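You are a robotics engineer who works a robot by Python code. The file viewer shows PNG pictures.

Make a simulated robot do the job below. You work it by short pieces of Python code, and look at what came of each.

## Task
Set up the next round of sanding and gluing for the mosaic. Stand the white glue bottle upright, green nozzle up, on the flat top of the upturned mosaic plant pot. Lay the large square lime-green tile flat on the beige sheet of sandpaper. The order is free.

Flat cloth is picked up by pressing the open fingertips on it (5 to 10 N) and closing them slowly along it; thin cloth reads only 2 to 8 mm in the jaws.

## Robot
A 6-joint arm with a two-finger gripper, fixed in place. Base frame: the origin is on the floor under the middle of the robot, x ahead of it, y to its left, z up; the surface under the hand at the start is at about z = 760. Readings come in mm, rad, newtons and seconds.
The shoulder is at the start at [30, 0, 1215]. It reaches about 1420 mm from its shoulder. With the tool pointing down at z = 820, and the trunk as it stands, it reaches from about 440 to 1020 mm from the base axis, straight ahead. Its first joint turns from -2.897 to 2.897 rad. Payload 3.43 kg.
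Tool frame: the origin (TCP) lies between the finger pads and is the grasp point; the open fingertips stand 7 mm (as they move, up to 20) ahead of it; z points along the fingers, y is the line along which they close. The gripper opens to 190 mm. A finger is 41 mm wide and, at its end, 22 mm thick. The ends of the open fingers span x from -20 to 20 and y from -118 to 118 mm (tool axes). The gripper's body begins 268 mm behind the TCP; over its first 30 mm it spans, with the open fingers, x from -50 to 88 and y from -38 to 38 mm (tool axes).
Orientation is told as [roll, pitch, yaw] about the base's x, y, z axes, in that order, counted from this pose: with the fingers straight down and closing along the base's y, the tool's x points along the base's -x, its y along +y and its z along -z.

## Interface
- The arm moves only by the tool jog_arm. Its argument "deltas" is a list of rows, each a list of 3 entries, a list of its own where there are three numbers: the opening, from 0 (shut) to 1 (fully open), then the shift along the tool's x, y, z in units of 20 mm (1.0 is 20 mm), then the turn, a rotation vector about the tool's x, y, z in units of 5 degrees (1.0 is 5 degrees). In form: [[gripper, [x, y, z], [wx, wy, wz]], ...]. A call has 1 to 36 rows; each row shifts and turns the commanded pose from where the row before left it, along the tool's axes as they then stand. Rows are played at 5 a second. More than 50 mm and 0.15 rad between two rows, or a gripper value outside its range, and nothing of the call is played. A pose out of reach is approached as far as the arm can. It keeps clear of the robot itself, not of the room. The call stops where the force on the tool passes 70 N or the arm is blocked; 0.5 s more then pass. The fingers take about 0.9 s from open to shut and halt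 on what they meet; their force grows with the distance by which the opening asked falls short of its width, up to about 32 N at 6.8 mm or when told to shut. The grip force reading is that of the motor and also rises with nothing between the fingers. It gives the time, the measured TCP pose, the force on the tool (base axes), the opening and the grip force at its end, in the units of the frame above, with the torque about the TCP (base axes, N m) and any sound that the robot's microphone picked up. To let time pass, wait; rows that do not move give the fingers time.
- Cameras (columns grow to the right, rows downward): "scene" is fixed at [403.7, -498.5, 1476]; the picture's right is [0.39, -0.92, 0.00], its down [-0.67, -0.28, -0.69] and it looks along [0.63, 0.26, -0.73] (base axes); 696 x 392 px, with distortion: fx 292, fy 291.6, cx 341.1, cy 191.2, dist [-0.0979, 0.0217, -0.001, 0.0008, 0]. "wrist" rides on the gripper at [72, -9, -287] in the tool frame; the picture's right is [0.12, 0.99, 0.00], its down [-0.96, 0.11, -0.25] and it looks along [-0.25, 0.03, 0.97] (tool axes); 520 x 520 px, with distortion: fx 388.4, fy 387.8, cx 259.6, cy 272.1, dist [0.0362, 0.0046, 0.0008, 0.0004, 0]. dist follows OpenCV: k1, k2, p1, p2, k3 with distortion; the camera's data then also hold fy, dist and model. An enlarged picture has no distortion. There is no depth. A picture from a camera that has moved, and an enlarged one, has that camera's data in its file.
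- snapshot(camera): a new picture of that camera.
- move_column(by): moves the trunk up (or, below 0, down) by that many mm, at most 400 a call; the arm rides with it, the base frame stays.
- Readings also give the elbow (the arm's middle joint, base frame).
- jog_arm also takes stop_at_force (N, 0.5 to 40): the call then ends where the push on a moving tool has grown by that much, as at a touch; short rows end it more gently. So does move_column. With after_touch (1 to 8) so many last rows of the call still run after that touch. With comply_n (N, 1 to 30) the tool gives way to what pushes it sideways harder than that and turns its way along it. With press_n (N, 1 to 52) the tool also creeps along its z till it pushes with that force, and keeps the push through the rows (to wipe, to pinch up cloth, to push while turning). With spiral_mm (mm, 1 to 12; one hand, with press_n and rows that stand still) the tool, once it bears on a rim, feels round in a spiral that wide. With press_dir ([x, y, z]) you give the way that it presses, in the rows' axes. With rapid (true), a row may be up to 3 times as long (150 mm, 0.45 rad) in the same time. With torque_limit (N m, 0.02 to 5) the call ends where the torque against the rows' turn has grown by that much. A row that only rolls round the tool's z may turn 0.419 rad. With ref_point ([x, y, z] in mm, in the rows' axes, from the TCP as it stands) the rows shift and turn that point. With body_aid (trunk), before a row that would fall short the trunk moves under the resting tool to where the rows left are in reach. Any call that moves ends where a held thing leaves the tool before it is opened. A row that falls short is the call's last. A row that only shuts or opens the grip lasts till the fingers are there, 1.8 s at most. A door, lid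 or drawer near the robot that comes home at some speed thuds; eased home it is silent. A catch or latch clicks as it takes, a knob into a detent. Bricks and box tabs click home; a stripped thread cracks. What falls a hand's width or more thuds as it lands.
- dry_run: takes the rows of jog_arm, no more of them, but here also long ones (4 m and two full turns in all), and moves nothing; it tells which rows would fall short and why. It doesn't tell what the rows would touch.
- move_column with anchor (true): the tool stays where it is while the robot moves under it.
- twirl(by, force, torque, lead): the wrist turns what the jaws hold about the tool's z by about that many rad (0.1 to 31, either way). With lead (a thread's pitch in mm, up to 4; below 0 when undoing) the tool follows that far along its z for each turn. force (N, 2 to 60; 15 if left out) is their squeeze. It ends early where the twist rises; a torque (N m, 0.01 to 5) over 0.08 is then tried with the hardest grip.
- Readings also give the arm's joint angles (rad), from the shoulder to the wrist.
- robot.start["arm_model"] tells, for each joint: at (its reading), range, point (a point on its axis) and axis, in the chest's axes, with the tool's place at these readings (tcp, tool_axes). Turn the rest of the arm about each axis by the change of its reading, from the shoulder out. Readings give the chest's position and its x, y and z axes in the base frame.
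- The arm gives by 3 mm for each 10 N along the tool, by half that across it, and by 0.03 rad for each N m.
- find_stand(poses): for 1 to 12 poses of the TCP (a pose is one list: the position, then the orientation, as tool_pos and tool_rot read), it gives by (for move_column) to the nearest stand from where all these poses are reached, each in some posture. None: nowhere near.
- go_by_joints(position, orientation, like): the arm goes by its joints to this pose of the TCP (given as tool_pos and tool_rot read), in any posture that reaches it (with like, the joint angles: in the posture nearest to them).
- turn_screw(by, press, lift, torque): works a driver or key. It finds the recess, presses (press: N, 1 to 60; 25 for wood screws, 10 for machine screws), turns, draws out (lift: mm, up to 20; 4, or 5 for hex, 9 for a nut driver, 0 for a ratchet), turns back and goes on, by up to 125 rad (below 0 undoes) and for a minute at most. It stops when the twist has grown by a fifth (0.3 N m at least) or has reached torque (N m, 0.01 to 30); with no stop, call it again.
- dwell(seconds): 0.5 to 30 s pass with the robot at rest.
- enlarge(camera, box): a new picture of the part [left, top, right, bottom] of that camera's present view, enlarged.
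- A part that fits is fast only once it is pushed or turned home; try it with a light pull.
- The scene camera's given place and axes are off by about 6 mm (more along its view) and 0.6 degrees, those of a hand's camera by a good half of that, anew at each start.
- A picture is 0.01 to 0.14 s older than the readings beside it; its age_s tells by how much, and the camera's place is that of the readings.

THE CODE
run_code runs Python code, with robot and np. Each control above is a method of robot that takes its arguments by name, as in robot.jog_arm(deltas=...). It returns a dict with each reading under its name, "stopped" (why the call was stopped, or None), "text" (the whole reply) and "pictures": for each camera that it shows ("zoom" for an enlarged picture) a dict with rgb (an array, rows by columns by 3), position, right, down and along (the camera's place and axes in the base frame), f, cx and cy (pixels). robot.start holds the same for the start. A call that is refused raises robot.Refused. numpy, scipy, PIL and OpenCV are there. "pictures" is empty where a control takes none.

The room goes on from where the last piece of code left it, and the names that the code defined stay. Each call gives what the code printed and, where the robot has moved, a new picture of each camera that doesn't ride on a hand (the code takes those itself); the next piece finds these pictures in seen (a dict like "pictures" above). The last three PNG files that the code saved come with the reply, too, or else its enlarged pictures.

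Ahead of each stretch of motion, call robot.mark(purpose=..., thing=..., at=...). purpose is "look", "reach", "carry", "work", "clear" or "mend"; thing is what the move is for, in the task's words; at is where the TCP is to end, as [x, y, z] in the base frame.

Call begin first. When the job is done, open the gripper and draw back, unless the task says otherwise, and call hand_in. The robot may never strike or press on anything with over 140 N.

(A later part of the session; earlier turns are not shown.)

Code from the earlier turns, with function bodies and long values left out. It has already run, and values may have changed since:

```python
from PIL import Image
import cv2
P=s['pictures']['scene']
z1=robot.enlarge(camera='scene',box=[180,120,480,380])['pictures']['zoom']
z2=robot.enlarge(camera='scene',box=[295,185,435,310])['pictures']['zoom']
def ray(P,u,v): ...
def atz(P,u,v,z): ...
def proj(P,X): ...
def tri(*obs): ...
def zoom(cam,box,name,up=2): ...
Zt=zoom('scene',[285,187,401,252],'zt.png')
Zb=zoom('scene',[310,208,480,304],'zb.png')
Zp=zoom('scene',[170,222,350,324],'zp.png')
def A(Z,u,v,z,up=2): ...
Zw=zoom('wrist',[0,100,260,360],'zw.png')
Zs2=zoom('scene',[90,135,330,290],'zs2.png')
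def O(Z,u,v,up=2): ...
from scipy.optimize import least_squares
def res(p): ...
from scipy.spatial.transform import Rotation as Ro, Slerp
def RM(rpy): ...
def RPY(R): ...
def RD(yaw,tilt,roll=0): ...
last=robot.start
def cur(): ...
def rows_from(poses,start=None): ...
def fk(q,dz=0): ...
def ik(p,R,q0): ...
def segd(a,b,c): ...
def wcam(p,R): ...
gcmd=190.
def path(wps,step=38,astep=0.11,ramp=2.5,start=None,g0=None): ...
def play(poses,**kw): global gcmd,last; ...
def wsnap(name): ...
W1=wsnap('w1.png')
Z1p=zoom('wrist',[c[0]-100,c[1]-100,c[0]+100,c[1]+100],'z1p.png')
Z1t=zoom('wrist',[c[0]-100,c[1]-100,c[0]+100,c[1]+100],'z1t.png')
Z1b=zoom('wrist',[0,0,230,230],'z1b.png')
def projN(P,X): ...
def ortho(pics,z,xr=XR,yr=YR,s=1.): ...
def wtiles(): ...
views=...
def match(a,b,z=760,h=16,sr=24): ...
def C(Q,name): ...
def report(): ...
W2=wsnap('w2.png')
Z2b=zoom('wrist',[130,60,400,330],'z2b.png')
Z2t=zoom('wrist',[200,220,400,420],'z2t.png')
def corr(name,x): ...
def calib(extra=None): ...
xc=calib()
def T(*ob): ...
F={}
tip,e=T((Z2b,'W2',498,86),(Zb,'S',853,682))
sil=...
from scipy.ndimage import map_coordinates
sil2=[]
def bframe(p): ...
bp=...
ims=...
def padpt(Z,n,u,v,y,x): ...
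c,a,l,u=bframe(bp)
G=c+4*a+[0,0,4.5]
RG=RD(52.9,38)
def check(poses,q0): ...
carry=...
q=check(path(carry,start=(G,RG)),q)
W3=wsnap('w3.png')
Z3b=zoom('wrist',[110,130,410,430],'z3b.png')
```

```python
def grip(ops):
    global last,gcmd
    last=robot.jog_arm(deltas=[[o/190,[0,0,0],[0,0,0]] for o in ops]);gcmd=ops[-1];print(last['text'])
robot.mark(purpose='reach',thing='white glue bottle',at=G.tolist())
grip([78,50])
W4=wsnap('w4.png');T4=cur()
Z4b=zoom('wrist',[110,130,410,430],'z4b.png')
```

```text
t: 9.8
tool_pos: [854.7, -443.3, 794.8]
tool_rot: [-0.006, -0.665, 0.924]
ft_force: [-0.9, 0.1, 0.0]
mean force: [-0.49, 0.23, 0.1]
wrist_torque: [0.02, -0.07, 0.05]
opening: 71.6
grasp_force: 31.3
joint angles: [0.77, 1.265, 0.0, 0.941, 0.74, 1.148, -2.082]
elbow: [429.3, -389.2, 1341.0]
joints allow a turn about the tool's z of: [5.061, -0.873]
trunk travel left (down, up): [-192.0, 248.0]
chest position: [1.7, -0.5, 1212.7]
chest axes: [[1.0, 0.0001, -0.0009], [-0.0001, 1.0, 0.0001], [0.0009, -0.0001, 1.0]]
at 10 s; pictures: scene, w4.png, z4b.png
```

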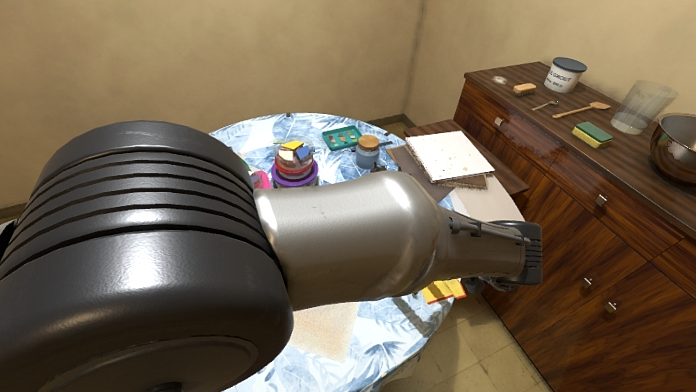

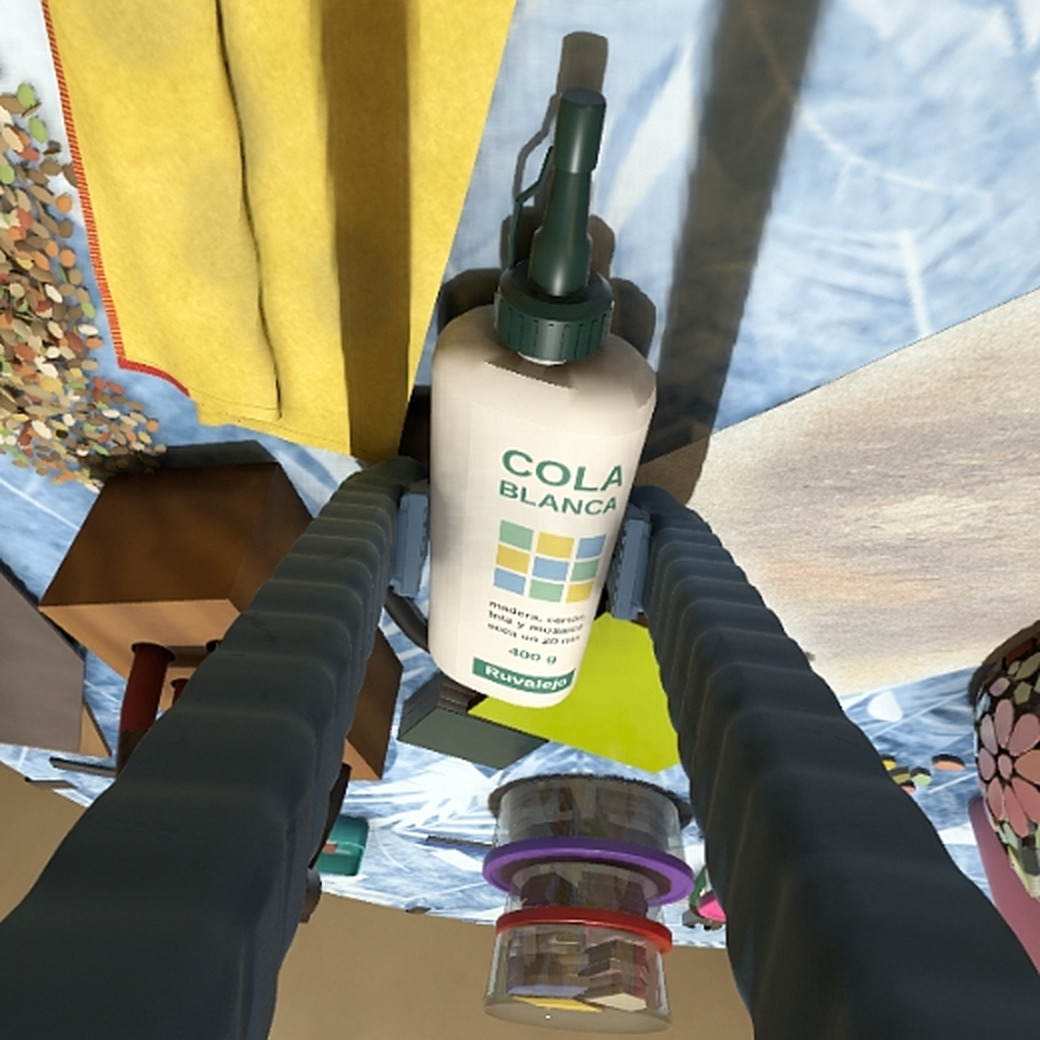

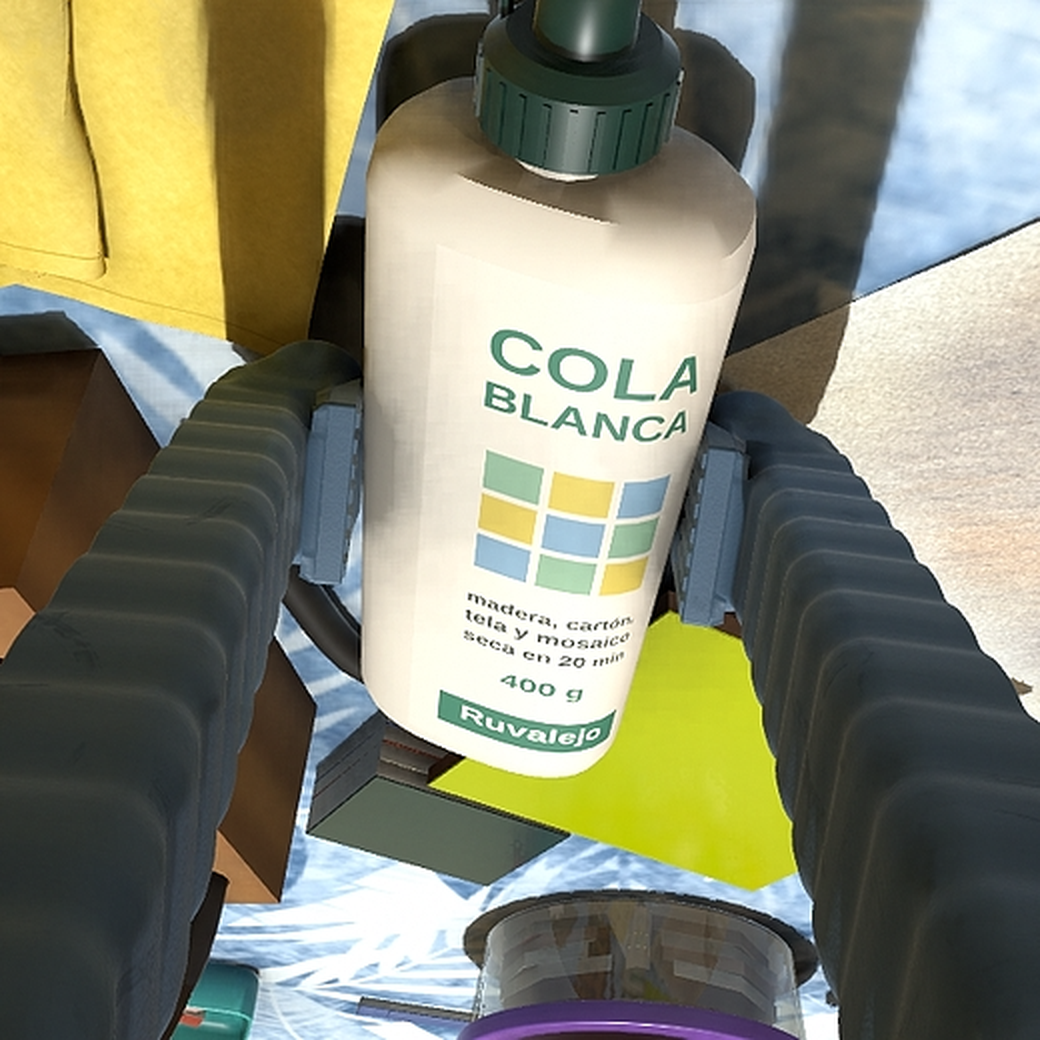

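```python
p4,R4=T4
c,a,l,u=bframe(bp)
aT=R4.T@a
# base end: lowest label-side point of the base outline, on the plane 20 mm over the axis
o,d=ray(*O(C(Z1b,'W1'),480,968));un=np.cross([-np.sin(bp[2]),np.cos(bp[2]),0],a);un*=np.sign(un[2])
X=o+d*((c+21*un-o)@un)/(d@un);Lb=(X-c)@a;print('base along',Lb)
bT=R4.T@(c+Lb*a-p4);print(aT,bT)
def upright(phi,aT):
    R=RD(phi,-56);v=R@aT;w=np.cross(v,[0,0,1]);return Ro.from_rotvec(w/np.linalg.norm(w)*np.arccos(v[2])).as_matrix()@R
pot=np.array([641,-164,882.])
for phi in (53,70,85,100):
    RP=upright(phi,aT);pp=pot-RP@bT;print('phi',phi,RP@aT,np.degrees(RPY(RP)),pp)
    q=np.array(last['joint angles'])
    for p,R,g in path([(p4+[0,0,60],R4,50),(pp+[0,0,25],RP,50)]): q,e=ik(p,R,q)
    print(q,e,fk(q)[2][5])
print('pink cap',tri(O(C(Zs2,'S'),706,277),O(C(Zw,'W0'),205,790)))
```

```text
base along -91.73802484192196
[ 0.83  -0.003 -0.557] [-76.942   0.47   56.287]
phi 53 [ 0. -0.  1.] [-0.349 56.125 52.711] [ 643.433 -161.016  977.256]
[-0.139  0.957  0.     1.4   -0.629  1.59  -0.521] 3.749705836984882e-12 [ 850.187  114.6   1233.586]
phi 70 [-0.  0.  1.] [-0.349 56.125 69.711] [ 642.454 -160.435  977.256]
[-0.221  0.853  0.     1.663 -0.793  1.38  -0.523] 7.271886808384088e-12 [ 759.591  163.587 1233.586]
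phi 85 [-0.  0.  1.] [-0.349 56.125 84.711] [ 641.482 -160.18   977.256]
[-0.279  0.766  0.     1.896 -0.98   1.205 -0.477] 3.271032929328678e-13 [ 670.763  183.119 1233.585]
phi 100 [ 0. -0.  1.] [-0.349 56.125 99.711] [ 640.477 -160.186  977.256]
[-0.316  0.688  0.     2.126 -1.233  1.058 -0.371] 3.925818685734565e-13 [ 579.904  178.996 1233.582]
pink cap (array([719.615,  -9.794, 965.743]), [2.4209078980194154, 2.4209078980192453])
at 10 s; pictures: none, as the robot has not moved
```

```python
RP=upright(85,aT);pp=pot-RP@bT
sl=Slerp([0,1],Ro.from_matrix([R4,RP]));S=lambda t:sl(t).as_matrix()
poses=path([(p4+[0,0,55],R4,50),([800,-370,975],S(.42),50),([700,-238,1022],S(.86),50),(pp+[0,0,24],RP,50)],step=32,astep=.10,ramp=3)
for p,R,g in poses:
    b=p+R@bT;v=R@aT;print(p.round(),'base',b.round(),'low',round(b[2]-26*np.sqrt(1-min(1,v[2]**2))),'dpot',round(np.linalg.norm(b[:2]-pot[:2])))
r=robot.dry_run(deltas=rows_from(poses));print(len(poses),r['text'])
ok=all((p+R@bT)[2]>900 for p,R,g in poses if np.linalg.norm((p+R@bT)[:2]-pot[:2])<160)
if ok and 'every row is in reach' in r['text']:
    robot.mark(purpose='carry',thing='white glue bottle',at=pp.tolist())
    play(poses)
    W5=wsnap('w5.png');T5=cur()
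    Z5b=zoom('wrist',[110,130,410,430],'z5b.png')
    Z5s=zoom('scene',[90,120,390,290],'z5s.png')
```

```text
[ 855. -443.  801.] base [ 912. -367.  804.] low 778 dpot 339
[ 855. -443.  818.] base [ 912. -367.  821.] low 795 dpot 339
[ 855. -443.  843.] base [ 912. -367.  847.] low 821 dpot 339
[ 854. -442.  867.] base [ 911. -366.  869.] low 843 dpot 337
[ 850. -437.  889.] base [ 906. -360.  885.] low 859 dpot 329
[ 844. -428.  909.] base [ 898. -351.  897.] low 871 dpot 317
[ 835. -417.  927.] base [ 887. -340.  905.] low 880 dpot 302
[ 826. -405.  943.] base [ 874. -329.  910.] low 886 dpot 285
[ 816. -391.  957.] base [ 859. -318.  914.] low 890 dpot 267
[ 806. -378.  969.] base [ 845. -309.  916.] low 894 dpot 250
[ 796. -365.  978.] base [ 832. -300.  918.] low 897 dpot 235
[ 786. -351.  987.] base [ 818. -292.  920.] low 901 dpot 218
[ 774. -336.  996.] base [ 802. -282.  922.] low 905 dpot 200
[ 762. -320. 1004.] base [ 786. -272.  925.] low 909 dpot 181
[ 749. -302. 1011.] base [ 769. -262.  927.] low 913 dpot 161
[ 735. -284. 1016.] base [ 751. -251.  928.] low 917 dpot 140
[ 720. -265. 1020.] base [ 732. -239.  929.] low 920 dpot 118
[ 705. -245. 1022.] base [ 714. -226.  929.] low 922 dpot 96
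[ 689. -223. 1021.] base [ 695. -211.  926.] low 922 dpot 72
[ 671. -199. 1015.] base [ 674. -194.  920.] low 917 dpot 44
[ 655. -178. 1008.] base [ 656. -178.  913.] low 911 dpot 20
[ 645. -165. 1003.] base [ 645. -167.  908.] low 907 dpot 5
[ 641. -160. 1001.] base [ 641. -164.  906.] low 906 dpot 0
23 every row is in reach
t: 15.0
tool_pos: [644.4, -163.5, 1003.1]
tool_rot: [-0.002, 0.974, 1.485]
ft_force: [0.9, -0.1, -4.4]
wrist_torque: [0.01, 0.0, 0.01]
opening: 71.4
grasp_force: 31.3
joint angles: [-0.272, 0.757, 0.0, 1.895, -0.979, 1.199, -0.49]
elbow: [439.7, 112.9, 1597.5]
joints allow a turn about the tool's z of: [3.491, -2.443]
trunk travel left (down, up): [-192.0, 248.0]
chest position: [1.9, -0.3, 1212.7]
chest axes: [[1.0, -0.0001, -0.0011], [0.0001, 1.0, -0.0001], [0.0011, 0.0001, 1.0]]
at 15 s; pictures: scene, w5.png, z5b.png, z5s.png
```

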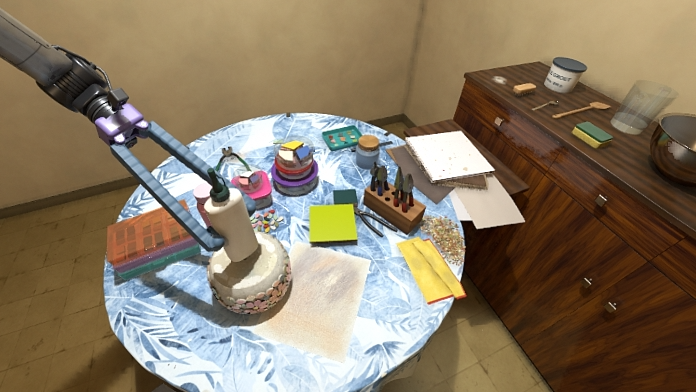

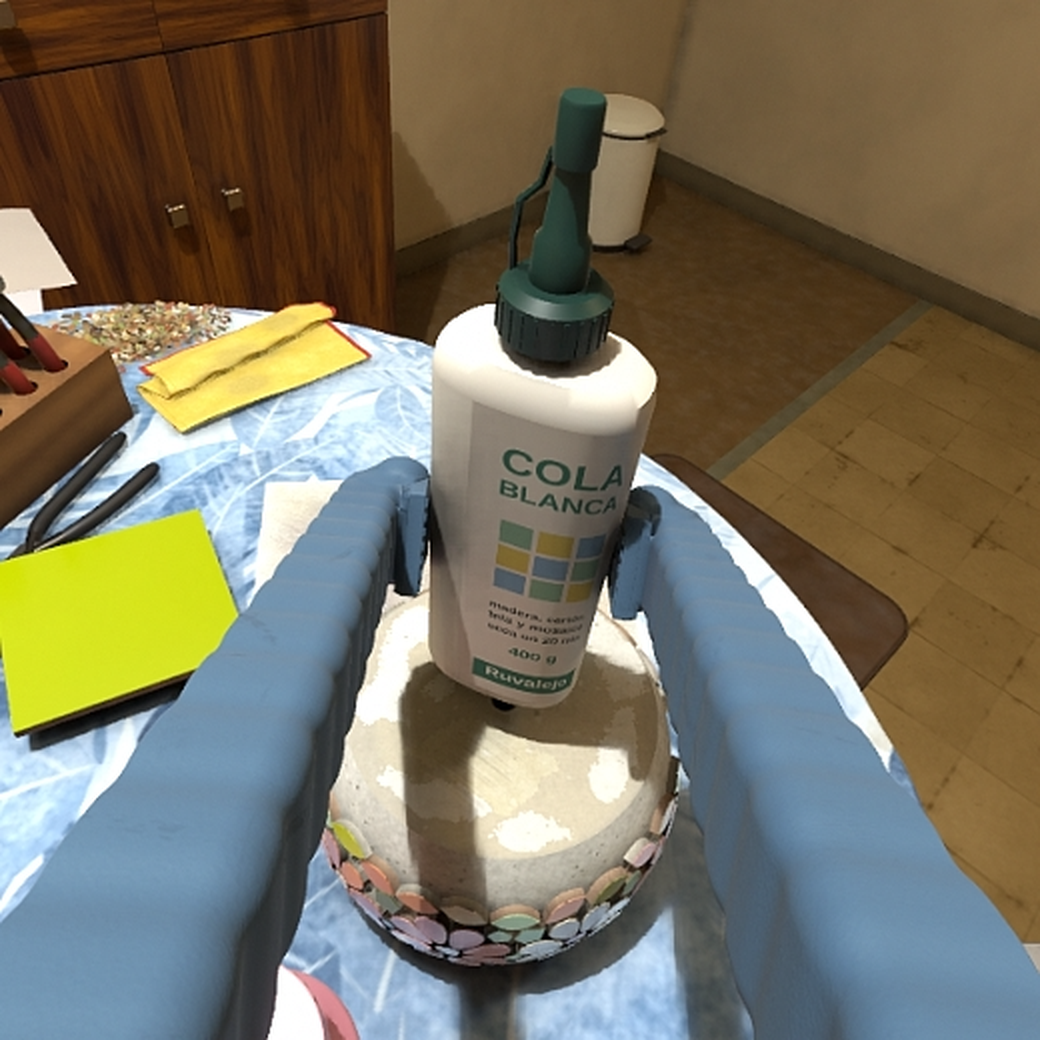

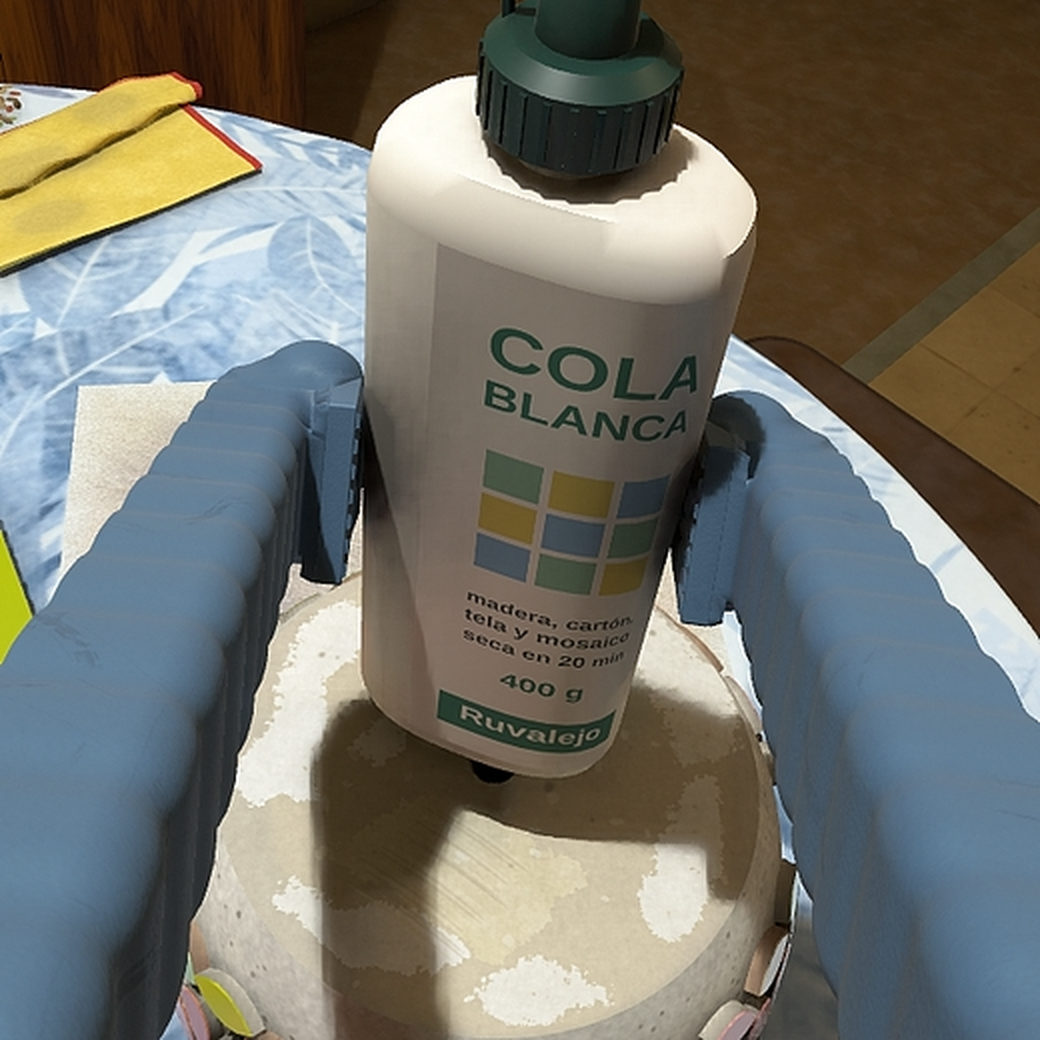

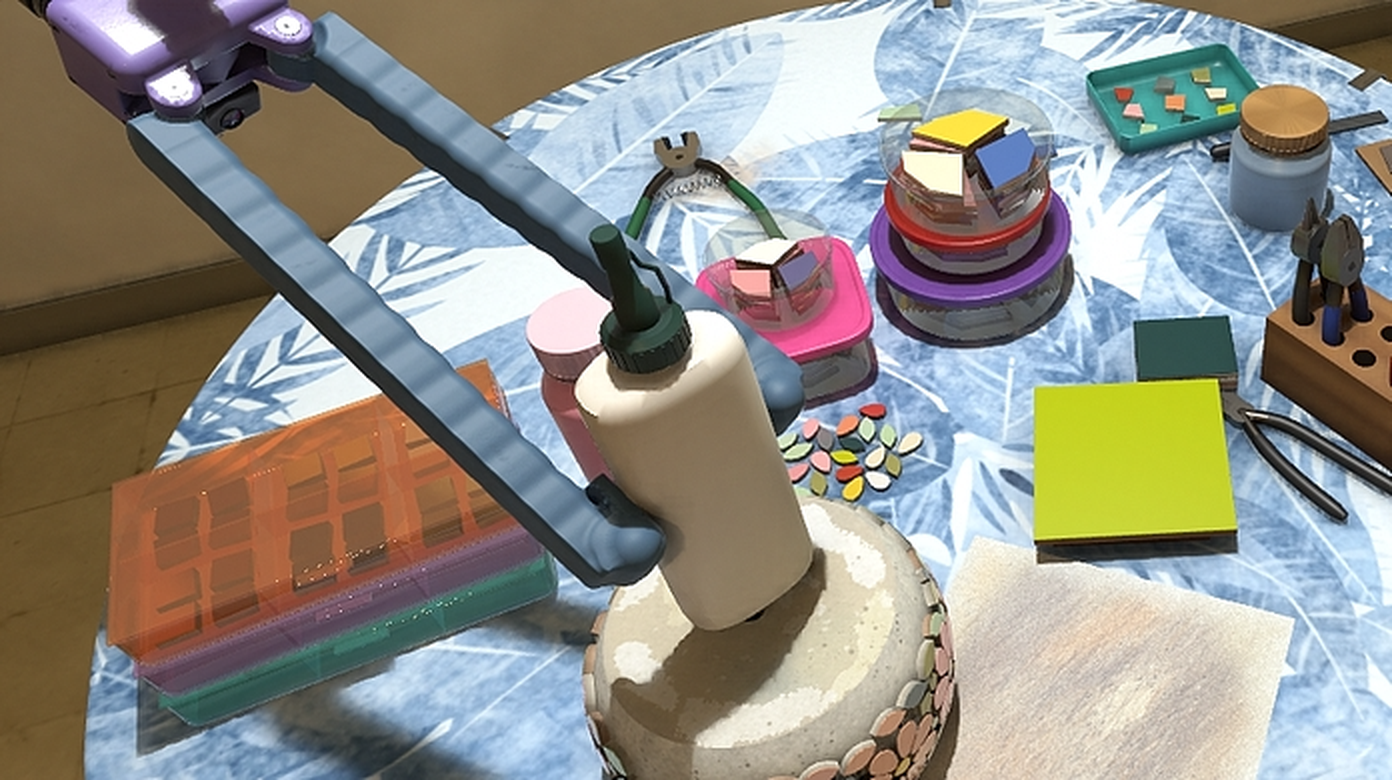

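```python
views['W5']=dict(pics=[W5]+wtiles(),base=W5,tool=cur())
xc=calib()
p5,R5=T5
print('axis',R5@aT,'base',p5+R5@bT)
print('tip',T((W5,'W5',582,96),(Z5s,'S',604,235)),'pred',p5+R5@R4.T@(tip-p4))
print('hole',T((Z5b,'W5',493,767),(Z1p,'W1',486,500),(Zp,'S',609,260)))
Z5t=zoom('wrist',[0,220,160,380],'z5t.png')
Z5c=zoom('scene',[140,165,320,266],'z5c.png')
im=cv2.resize(Z5c['rgb'],None,fx=2,fy=2,interpolation=cv2.INTER_CUBIC)
th=np.linspace(0,2*np.pi,60);e=2/2.5
for s in (Lb,0,72):
    X=c+s*a+np.outer(np.sign(np.cos(th))*abs(np.cos(th))**e*bp[5],l)+np.outer(np.sign(np.sin(th))*abs(np.sin(th))**e*bp[6],u)
    X=p5+(X-p4)@R4@R5.T
    for q in projN(C(Z5c,'S'),X): cv2.circle(im,tuple((q*2+.5).round().astype(int).tolist()),1,(255,0,0),-1)
Image.fromarray(im).save('z5c.png')
Zt2=zoom('scene',[290,187,406,252],'zt2.png')
```

```text
[  0.185  -3.683   2.666 -10.226  -7.116   2.586  -1.856  -0.443  -0.142
  -2.39   -3.014   2.805 761.885] 
 [[ 0.168 -0.266 -0.588  0.693  0.785 -0.087]
 [-0.4    0.325  0.167 -0.336 -0.911 -0.536]
 [ 0.556 -0.072  0.394  1.143  0.224  0.119]
 [-0.417 -0.047 -0.217 -0.433 -0.01   0.281]
 [ 0.088  0.154  0.142  0.078 -0.141  0.283]] 
sd [1.682 1.319 1.443 0.383 0.421 1.536 0.94  1.34  1.271 0.87  0.742 1.584
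 0.93 ]
{('S', 'W0'): (193, 0.27), ('S', 'W1'): (220, 0.26), ('W0', 'W1'): (135, 0.19), ('S', 'W2'): (48, 0.24), ('W0', 'W2'): (6, 0.42), ('W1', 'W2'): (61, 0.26), ('S', 'W3'): (34, 0.32), ('S', 'W5'): (17, 0.48), ('W0', 'W3'): (3, 0.31), ('W1', 'W3'): (35, 0.27), ('W1', 'W5'): (7, 0.43), ('W2', 'W3'): (46, 0.19), ('W2', 'W5'): (4, 0.34), ('W3', 'W5'): (1, 0.35)}
axis [ 0.002 -0.006  1.   ] base [ 643.759 -166.774  907.825]
tip (array([ 644.357, -170.25 , 1156.323]), [0.20697467672454842, 0.2069746767248054]) pred [ 644.239 -168.027 1153.491]
hole (array([ 641.03 , -163.64 ,  880.209]), [0.8403207929999523, 0.14336918421396336, 0.8795568030278917])
at 15 s; pictures: z5t.png, z5c.png, zt2.png
```

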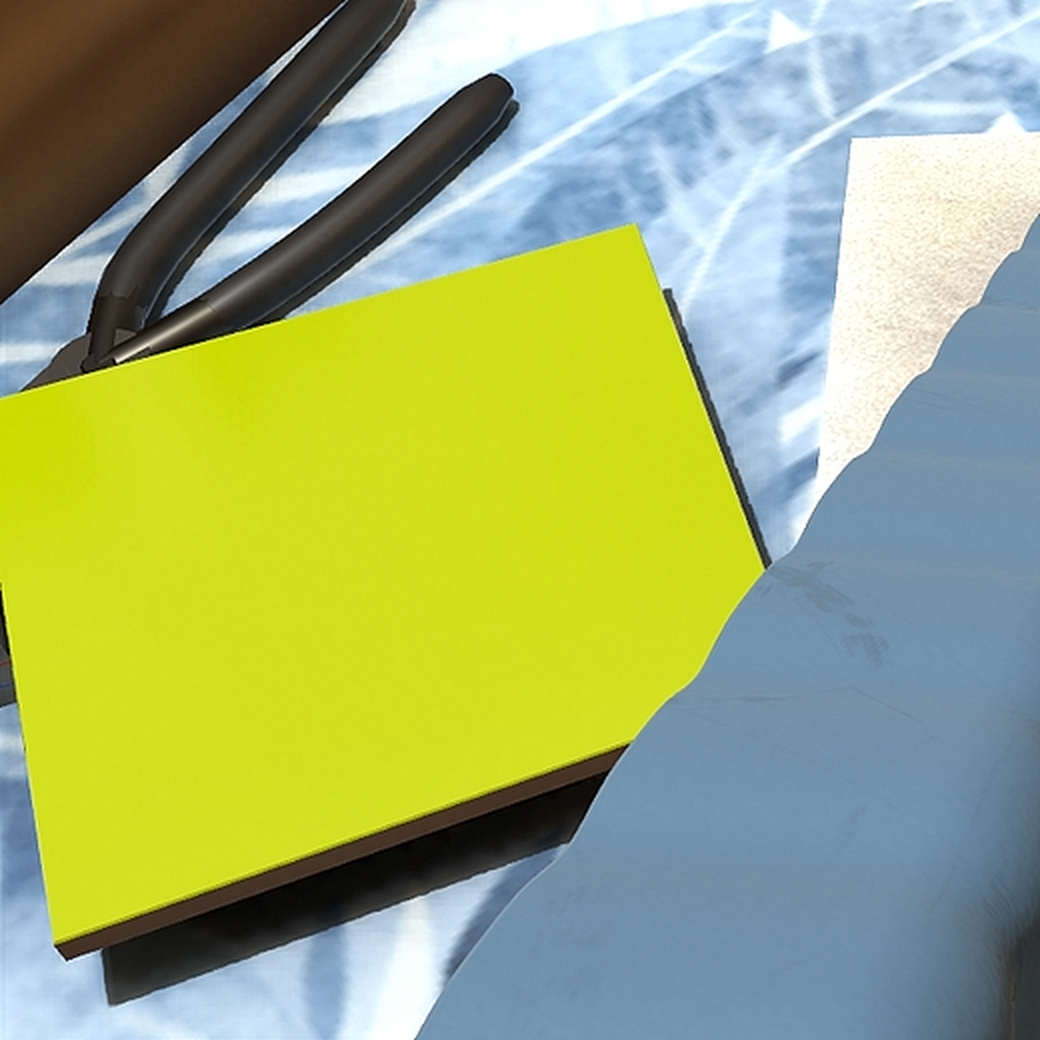

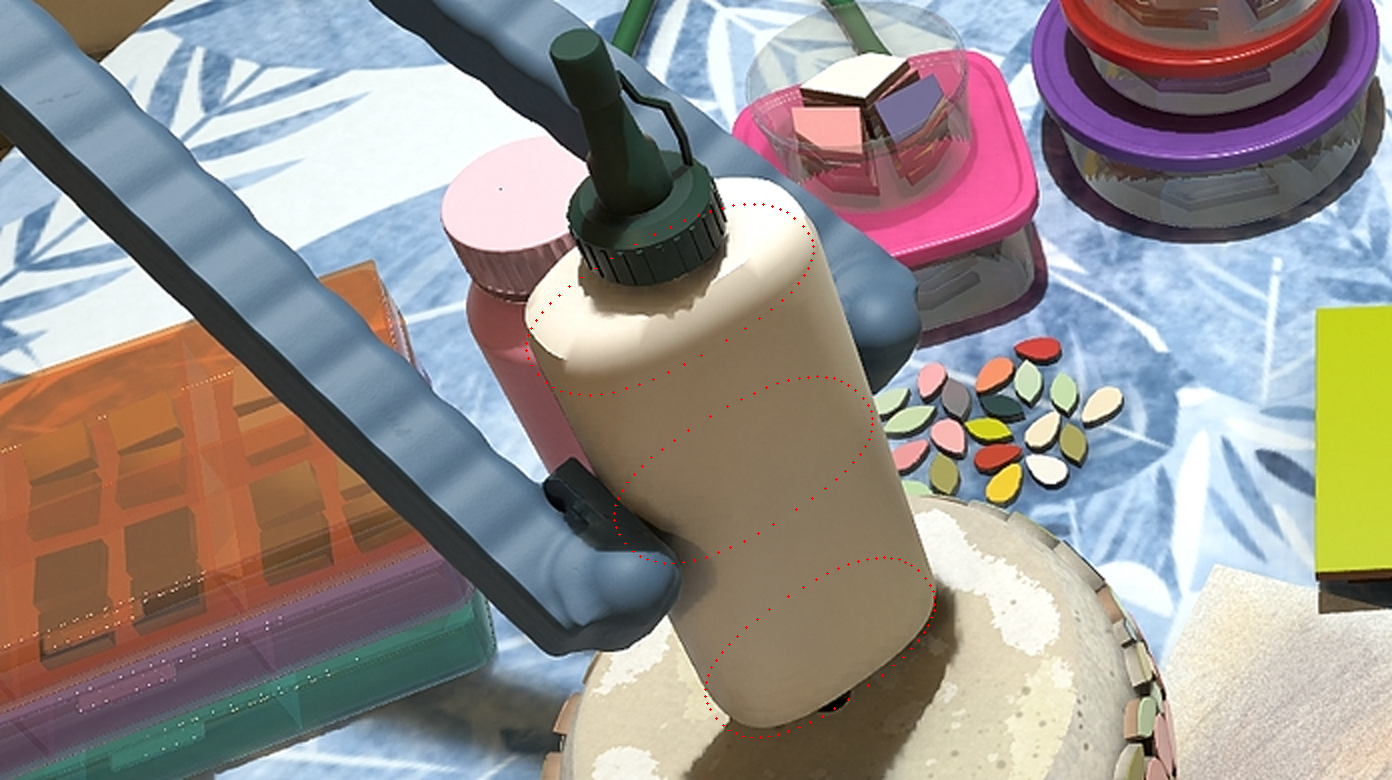

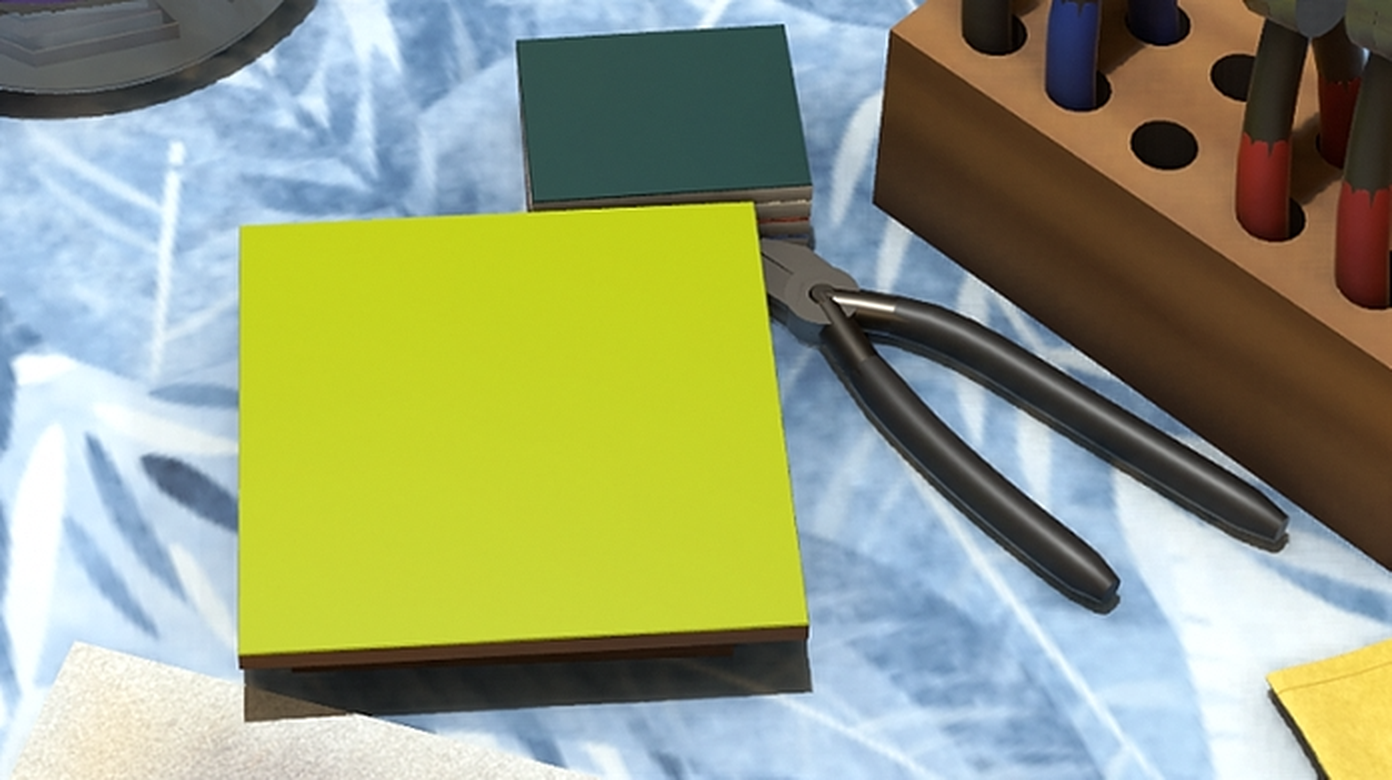

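```python
p5,R5=cur();sl=Slerp([0,1],Ro.from_matrix([R5,RP]))
poses=[]
for dz in [5,10,15,19,22,24,25.5,27,28.5,30,31.5,33,34.5]:
    t=min(1,dz/19);poses.append((np.r_[p5[:2]+t*(pp[:2]-p5[:2]),p5[2]-dz],sl(t).as_matrix(),50))
robot.mark(purpose='carry',thing='white glue bottle',at=pp.tolist())
play(poses,stop_at_force=4)
p6,R6=cur();print('axis',R6@aT,'base',p6+R6@bT)
Z6b=zoom('wrist',[110,130,410,430],'z6b.png')
Z6c=zoom('scene',[140,175,320,276],'z6c.png')
```

```text
t: 17.8
tool_pos: [640.8, -159.2, 975.4]
tool_rot: [-0.008, 0.979, 1.47]
ft_force: [0.1, -1.1, -1.3]
wrist_torque: [0.03, -0.04, 0.02]
opening: 71.4
grasp_force: 32.1
joint angles: [-0.281, 0.805, 0.0, 1.894, -0.986, 1.187, -0.44]
elbow: [456.8, 126.6, 1575.0]
joints allow a turn about the tool's z of: [3.316, -2.443]
trunk travel left (down, up): [-192.0, 248.0]
chest position: [1.9, -0.4, 1212.7]
chest axes: [[1.0, -0.0001, -0.001], [0.0001, 1.0, 0.0], [0.001, 0.0, 1.0]]
stopped in row 11: the force on the tool changed by as much as was asked; the commanded pose now lies on the row's line, as far along as the tool got
axis [-0.001 -0.     1.   ] base [ 640.398 -162.973  880.142]
at 18 s; pictures: scene, z6b.png, z6c.png
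```

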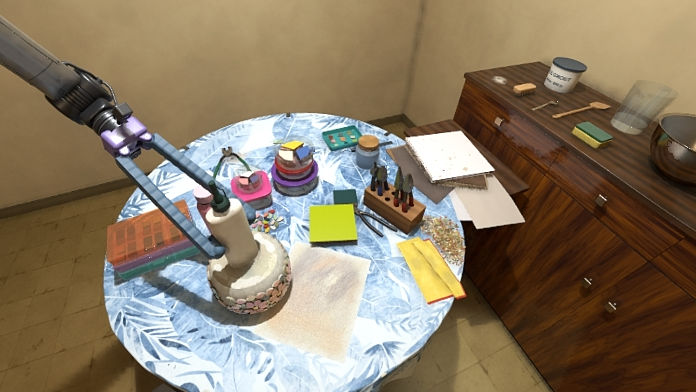

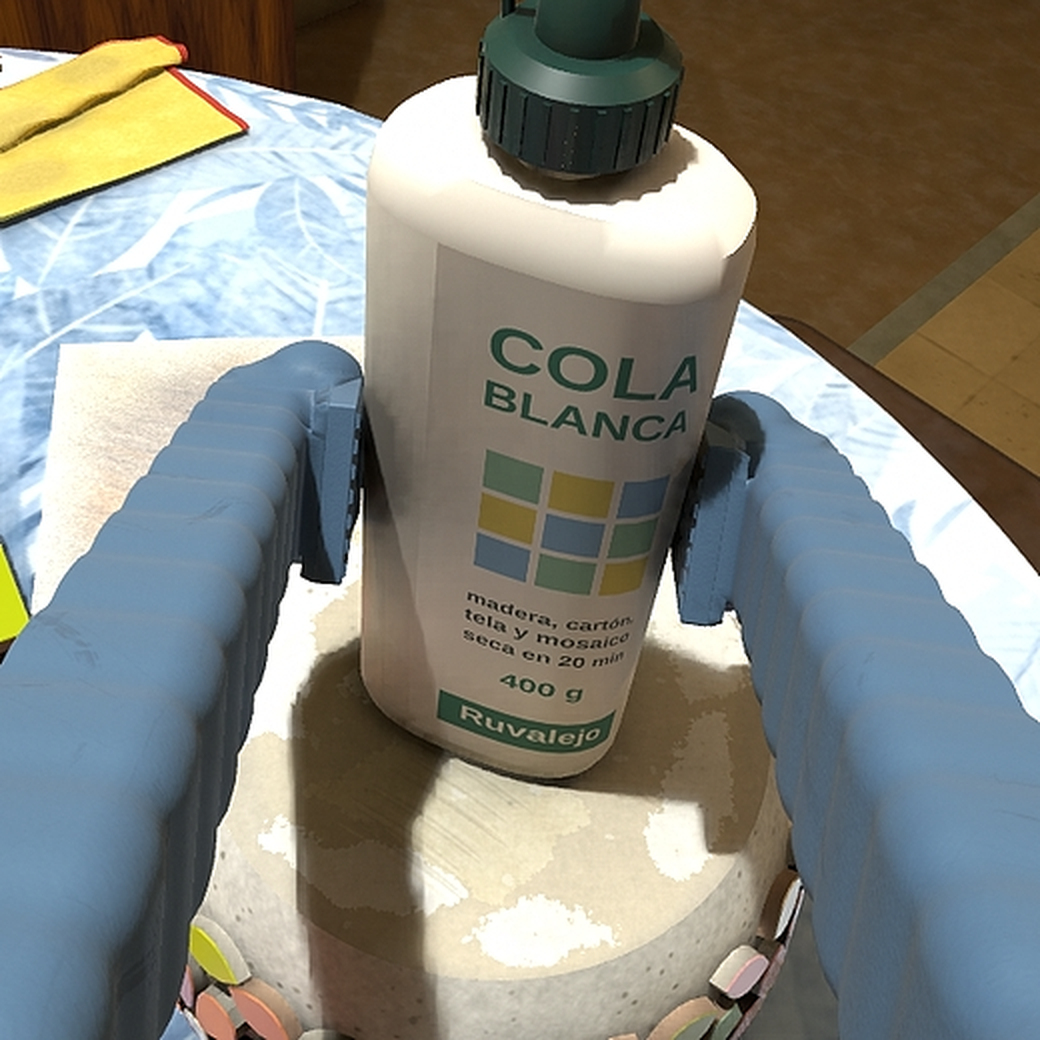

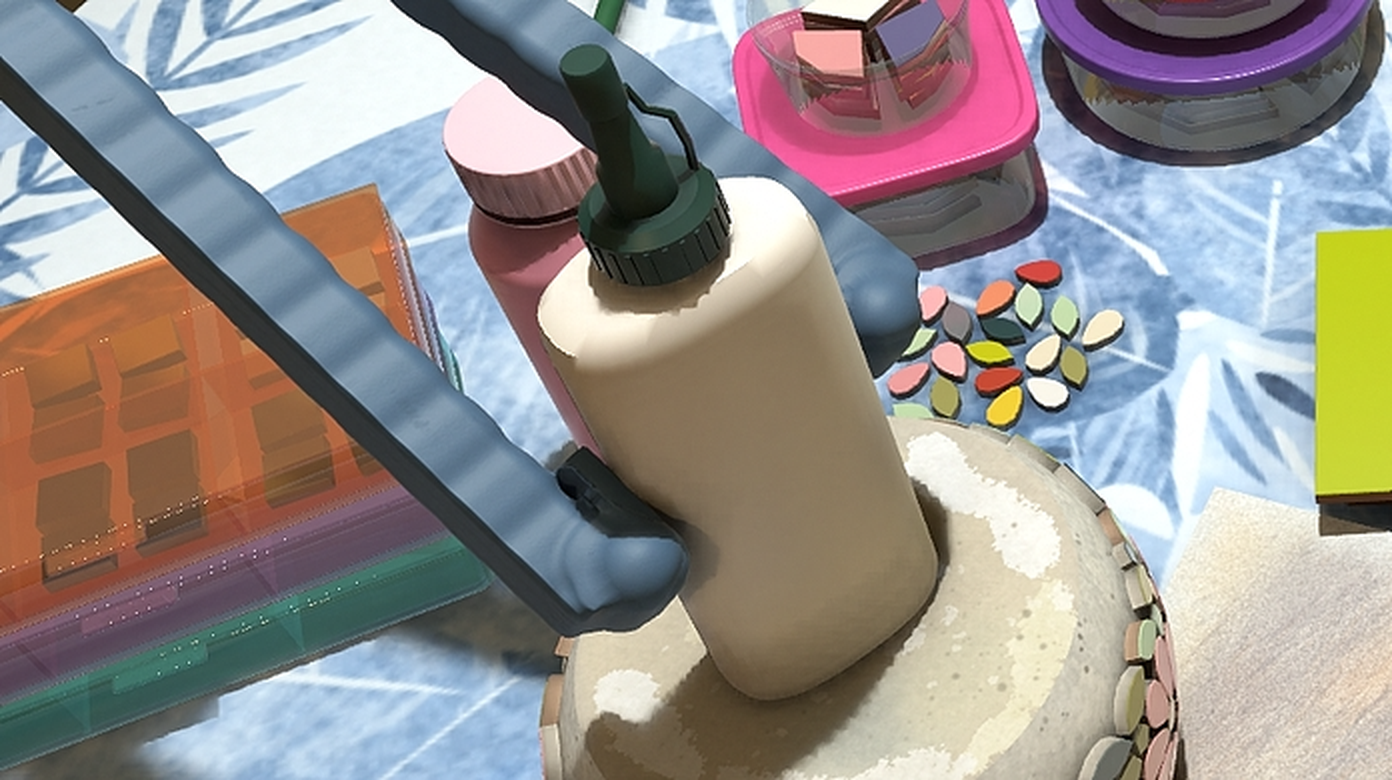

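```python
TC={}
TC['NR']=T((Z2t,'W2',443,277),(Z1t,'W1',374,290),(Zt,'S',869,627),(Z5t,'W5',636,224),(Z3b,'W3',671,612))
TC['FL']=T((Z2t,'W2',597,695),(Z1t,'W1',832,774),(Zt,'S',301,227),(Z5t,'W5',54,943),(Z3b,'W3',760,891))
TC['FR']=T((Z2t,'W2',179,546),(Zt,'S',815,203),(Z3b,'W3',432,786))
for k,v in TC.items(): print(k,v[0],np.round(v[1],2))
zt=np.mean([v[0][2] for v in TC.values()])
cs=np.array([A(C(Zt2,'S'),*p,zt) for p in [(241,226),(755,202),(807,624),(239,655)]])
print(zt,cs,[np.linalg.norm(cs[i]-cs[(i+1)%4]) for i in range(4)])
tc=cs.mean(0);e2=cs[0]+cs[1]-cs[2]-cs[3];tyaw=np.degrees(np.arctan2(e2[1],e2[0]));print(tc,tyaw)
for Z,n,X,uv in[(Z5t,'W5',TC['FL'][0],(66,961)),(Zt2,'S',cs[3],(240,668)),(Z2t,'W2',TC['NR'][0],(443,257))]:
    print([(h,(proj(C(Z,n),X-[0,0,h])*2+.5).round()) for h in(0,5,6,7,8)],uv)
print('plier',T((Z5t,'W5',212,305),(Zt2,'S',862,350)),T((Z5t,'W5',100,362),(Zt2,'S',820,293)))
sand=np.array([atz(C(z1,'S'),*p,762) for p in [(300,174),(408,203),(370,355),(237,309)]]);print(sand)
Zf1=zoom('scene',[160,210,276,275],'zf1.png')
Zf2=zoom('wrist',[160,215,250,305],'zf2.png')
```

```text
NR [ 857.029 -370.306  786.704] [0.31 0.12 0.55 0.22 0.07]
FL [ 913.816 -189.062  787.076] [0.52 0.19 1.36 0.85 1.28]
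FR [ 974.547 -310.97   787.902] [0.22 0.6  0.4 ]
787.227549548806 [[ 914.61  -190.018  787.228]
 [ 976.074 -310.79   787.228]
 [ 856.9   -370.388  787.228]
 [ 795.667 -250.308  787.228]] [np.float64(135.51239168493316), np.float64(133.24563011713), np.float64(134.7911954679294), np.float64(133.3503284062589)]
[ 885.813 -280.376  787.228] 26.724272018273055
[(0, array([ 60., 941.])), (5, array([ 70., 955.])), (6, array([ 73., 957.])), (7, array([ 75., 960.])), (8, array([ 77., 962.]))] (66, 961)
[(0, array([239., 655.])), (5, array([240., 667.])), (6, array([241., 669.])), (7, array([241., 671.])), (8, array([241., 674.]))] (240, 668)
[(0, array([443., 276.])), (5, array([443., 259.])), (6, array([443., 256.])), (7, array([444., 252.])), (8, array([444., 249.]))] (443, 257)
plier (array([ 948.176, -351.255,  774.794]), [1.4649118195367932, 1.4649118195368573]) (array([ 965.008, -334.113,  772.997]), [0.022898347378046746, 0.022898347378040706])
[[ 795.315 -199.082  762.   ]
 [ 819.714 -426.086  762.   ]
 [ 550.488 -456.703  762.   ]
 [ 526.283 -232.625  762.   ]]
at 18 s; pictures: zf1.png, zf2.png
```

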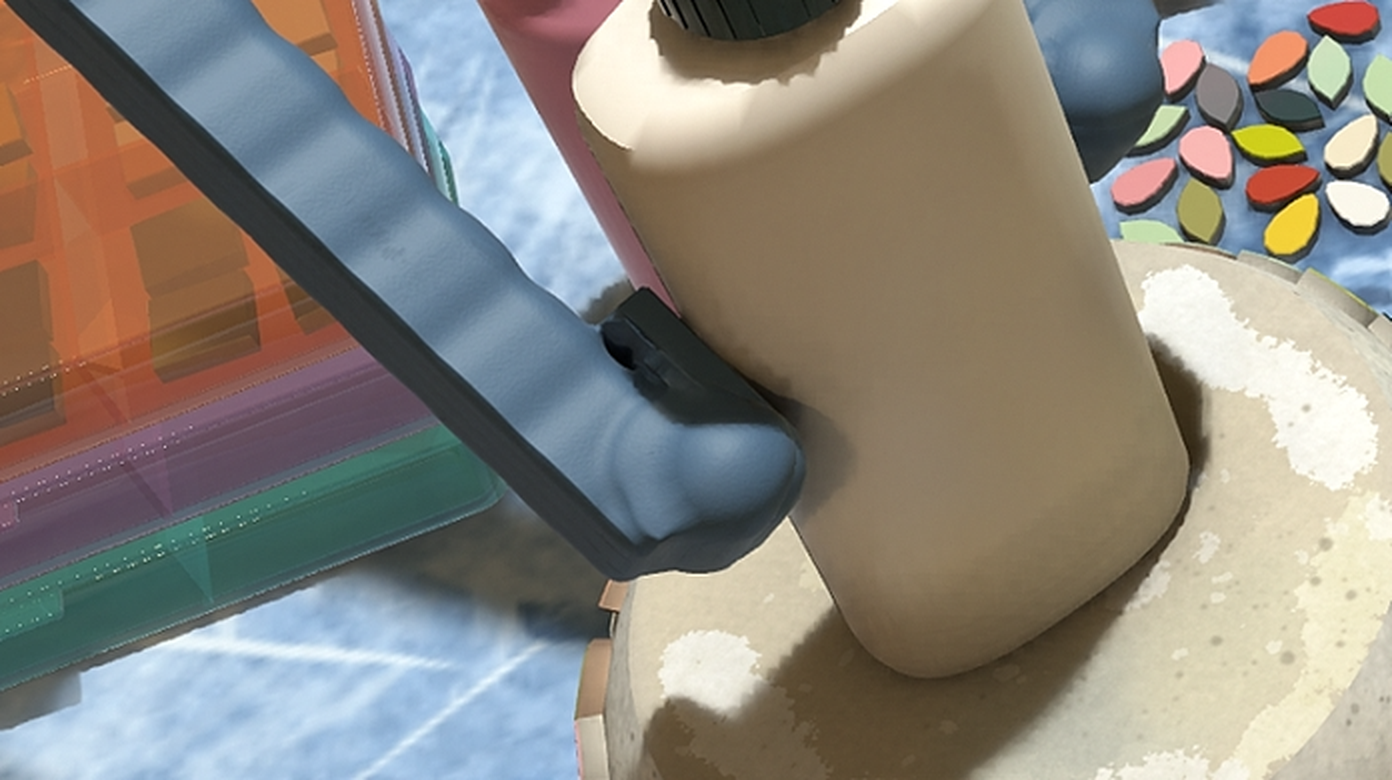

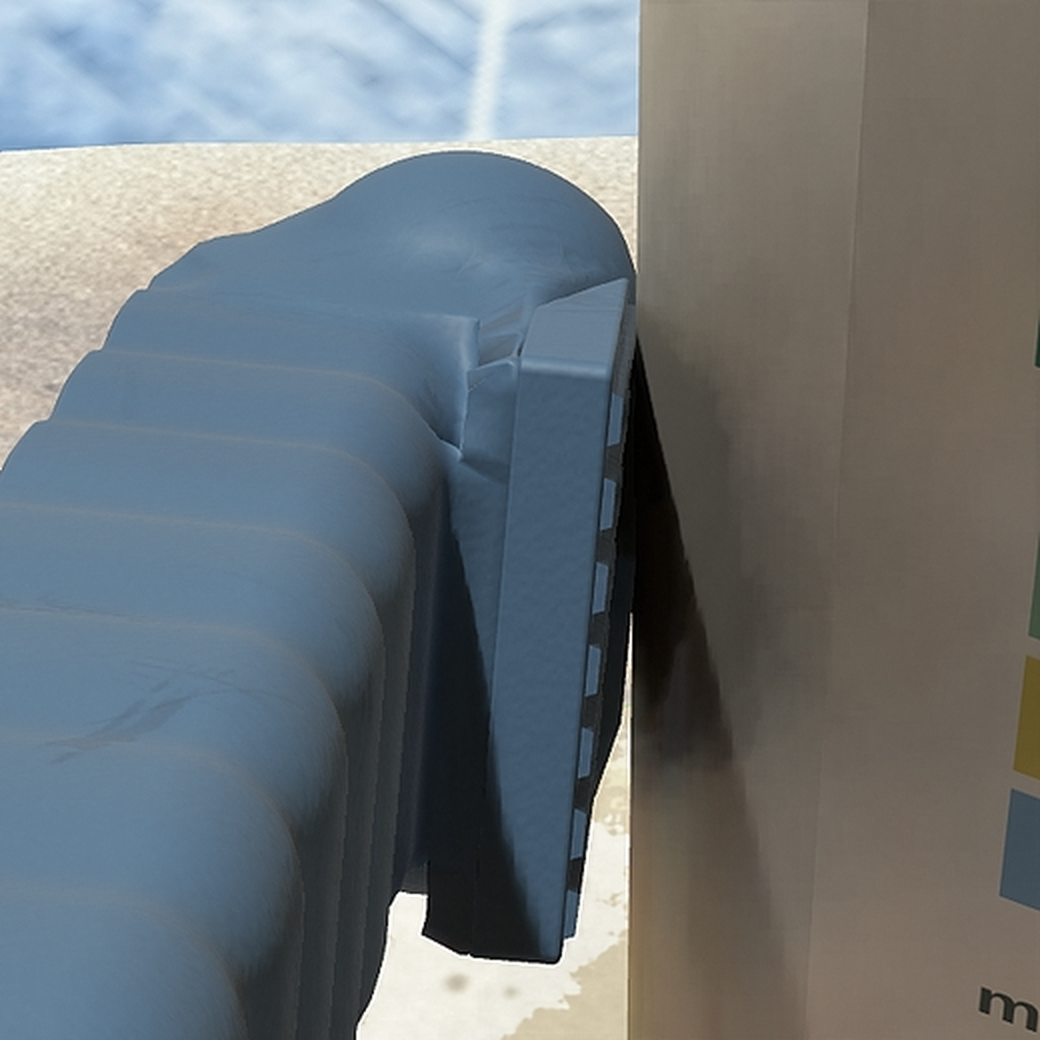

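```python
robot.mark(purpose='clear',thing='white glue bottle',at=[650,-80,1030])
grip([73,82,112])
Z7b=zoom('wrist',[110,130,410,430],'z7b.png');T7=cur()
Z7c=zoom('scene',[140,175,320,276],'z7c.png')
Z7f=zoom('wrist',[300,230,390,320],'z7f.png')
```

```text
t: 19.2
tool_pos: [640.3, -159.1, 975.4]
tool_rot: [-0.003, 0.981, 1.473]
ft_force: [-0.4, -0.1, -0.1]
mean force: [0.15, -0.19, -0.36]
wrist_torque: [0.0, 0.01, -0.01]
opening: 111.7
grasp_force: 0.1
joint angles: [-0.281, 0.805, 0.0, 1.894, -0.986, 1.189, -0.442]
elbow: [454.8, 122.7, 1579.6]
joints allow a turn about the tool's z of: [3.316, -2.443]
trunk travel left (down, up): [-192.0, 248.0]
chest position: [1.8, -0.3, 1212.7]
chest axes: [[1.0, -0.0001, -0.001], [0.0001, 1.0, 0.0], [0.001, 0.0, 1.0]]
at 19 s; pictures: scene, z7b.png, z7c.png, z7f.png
```

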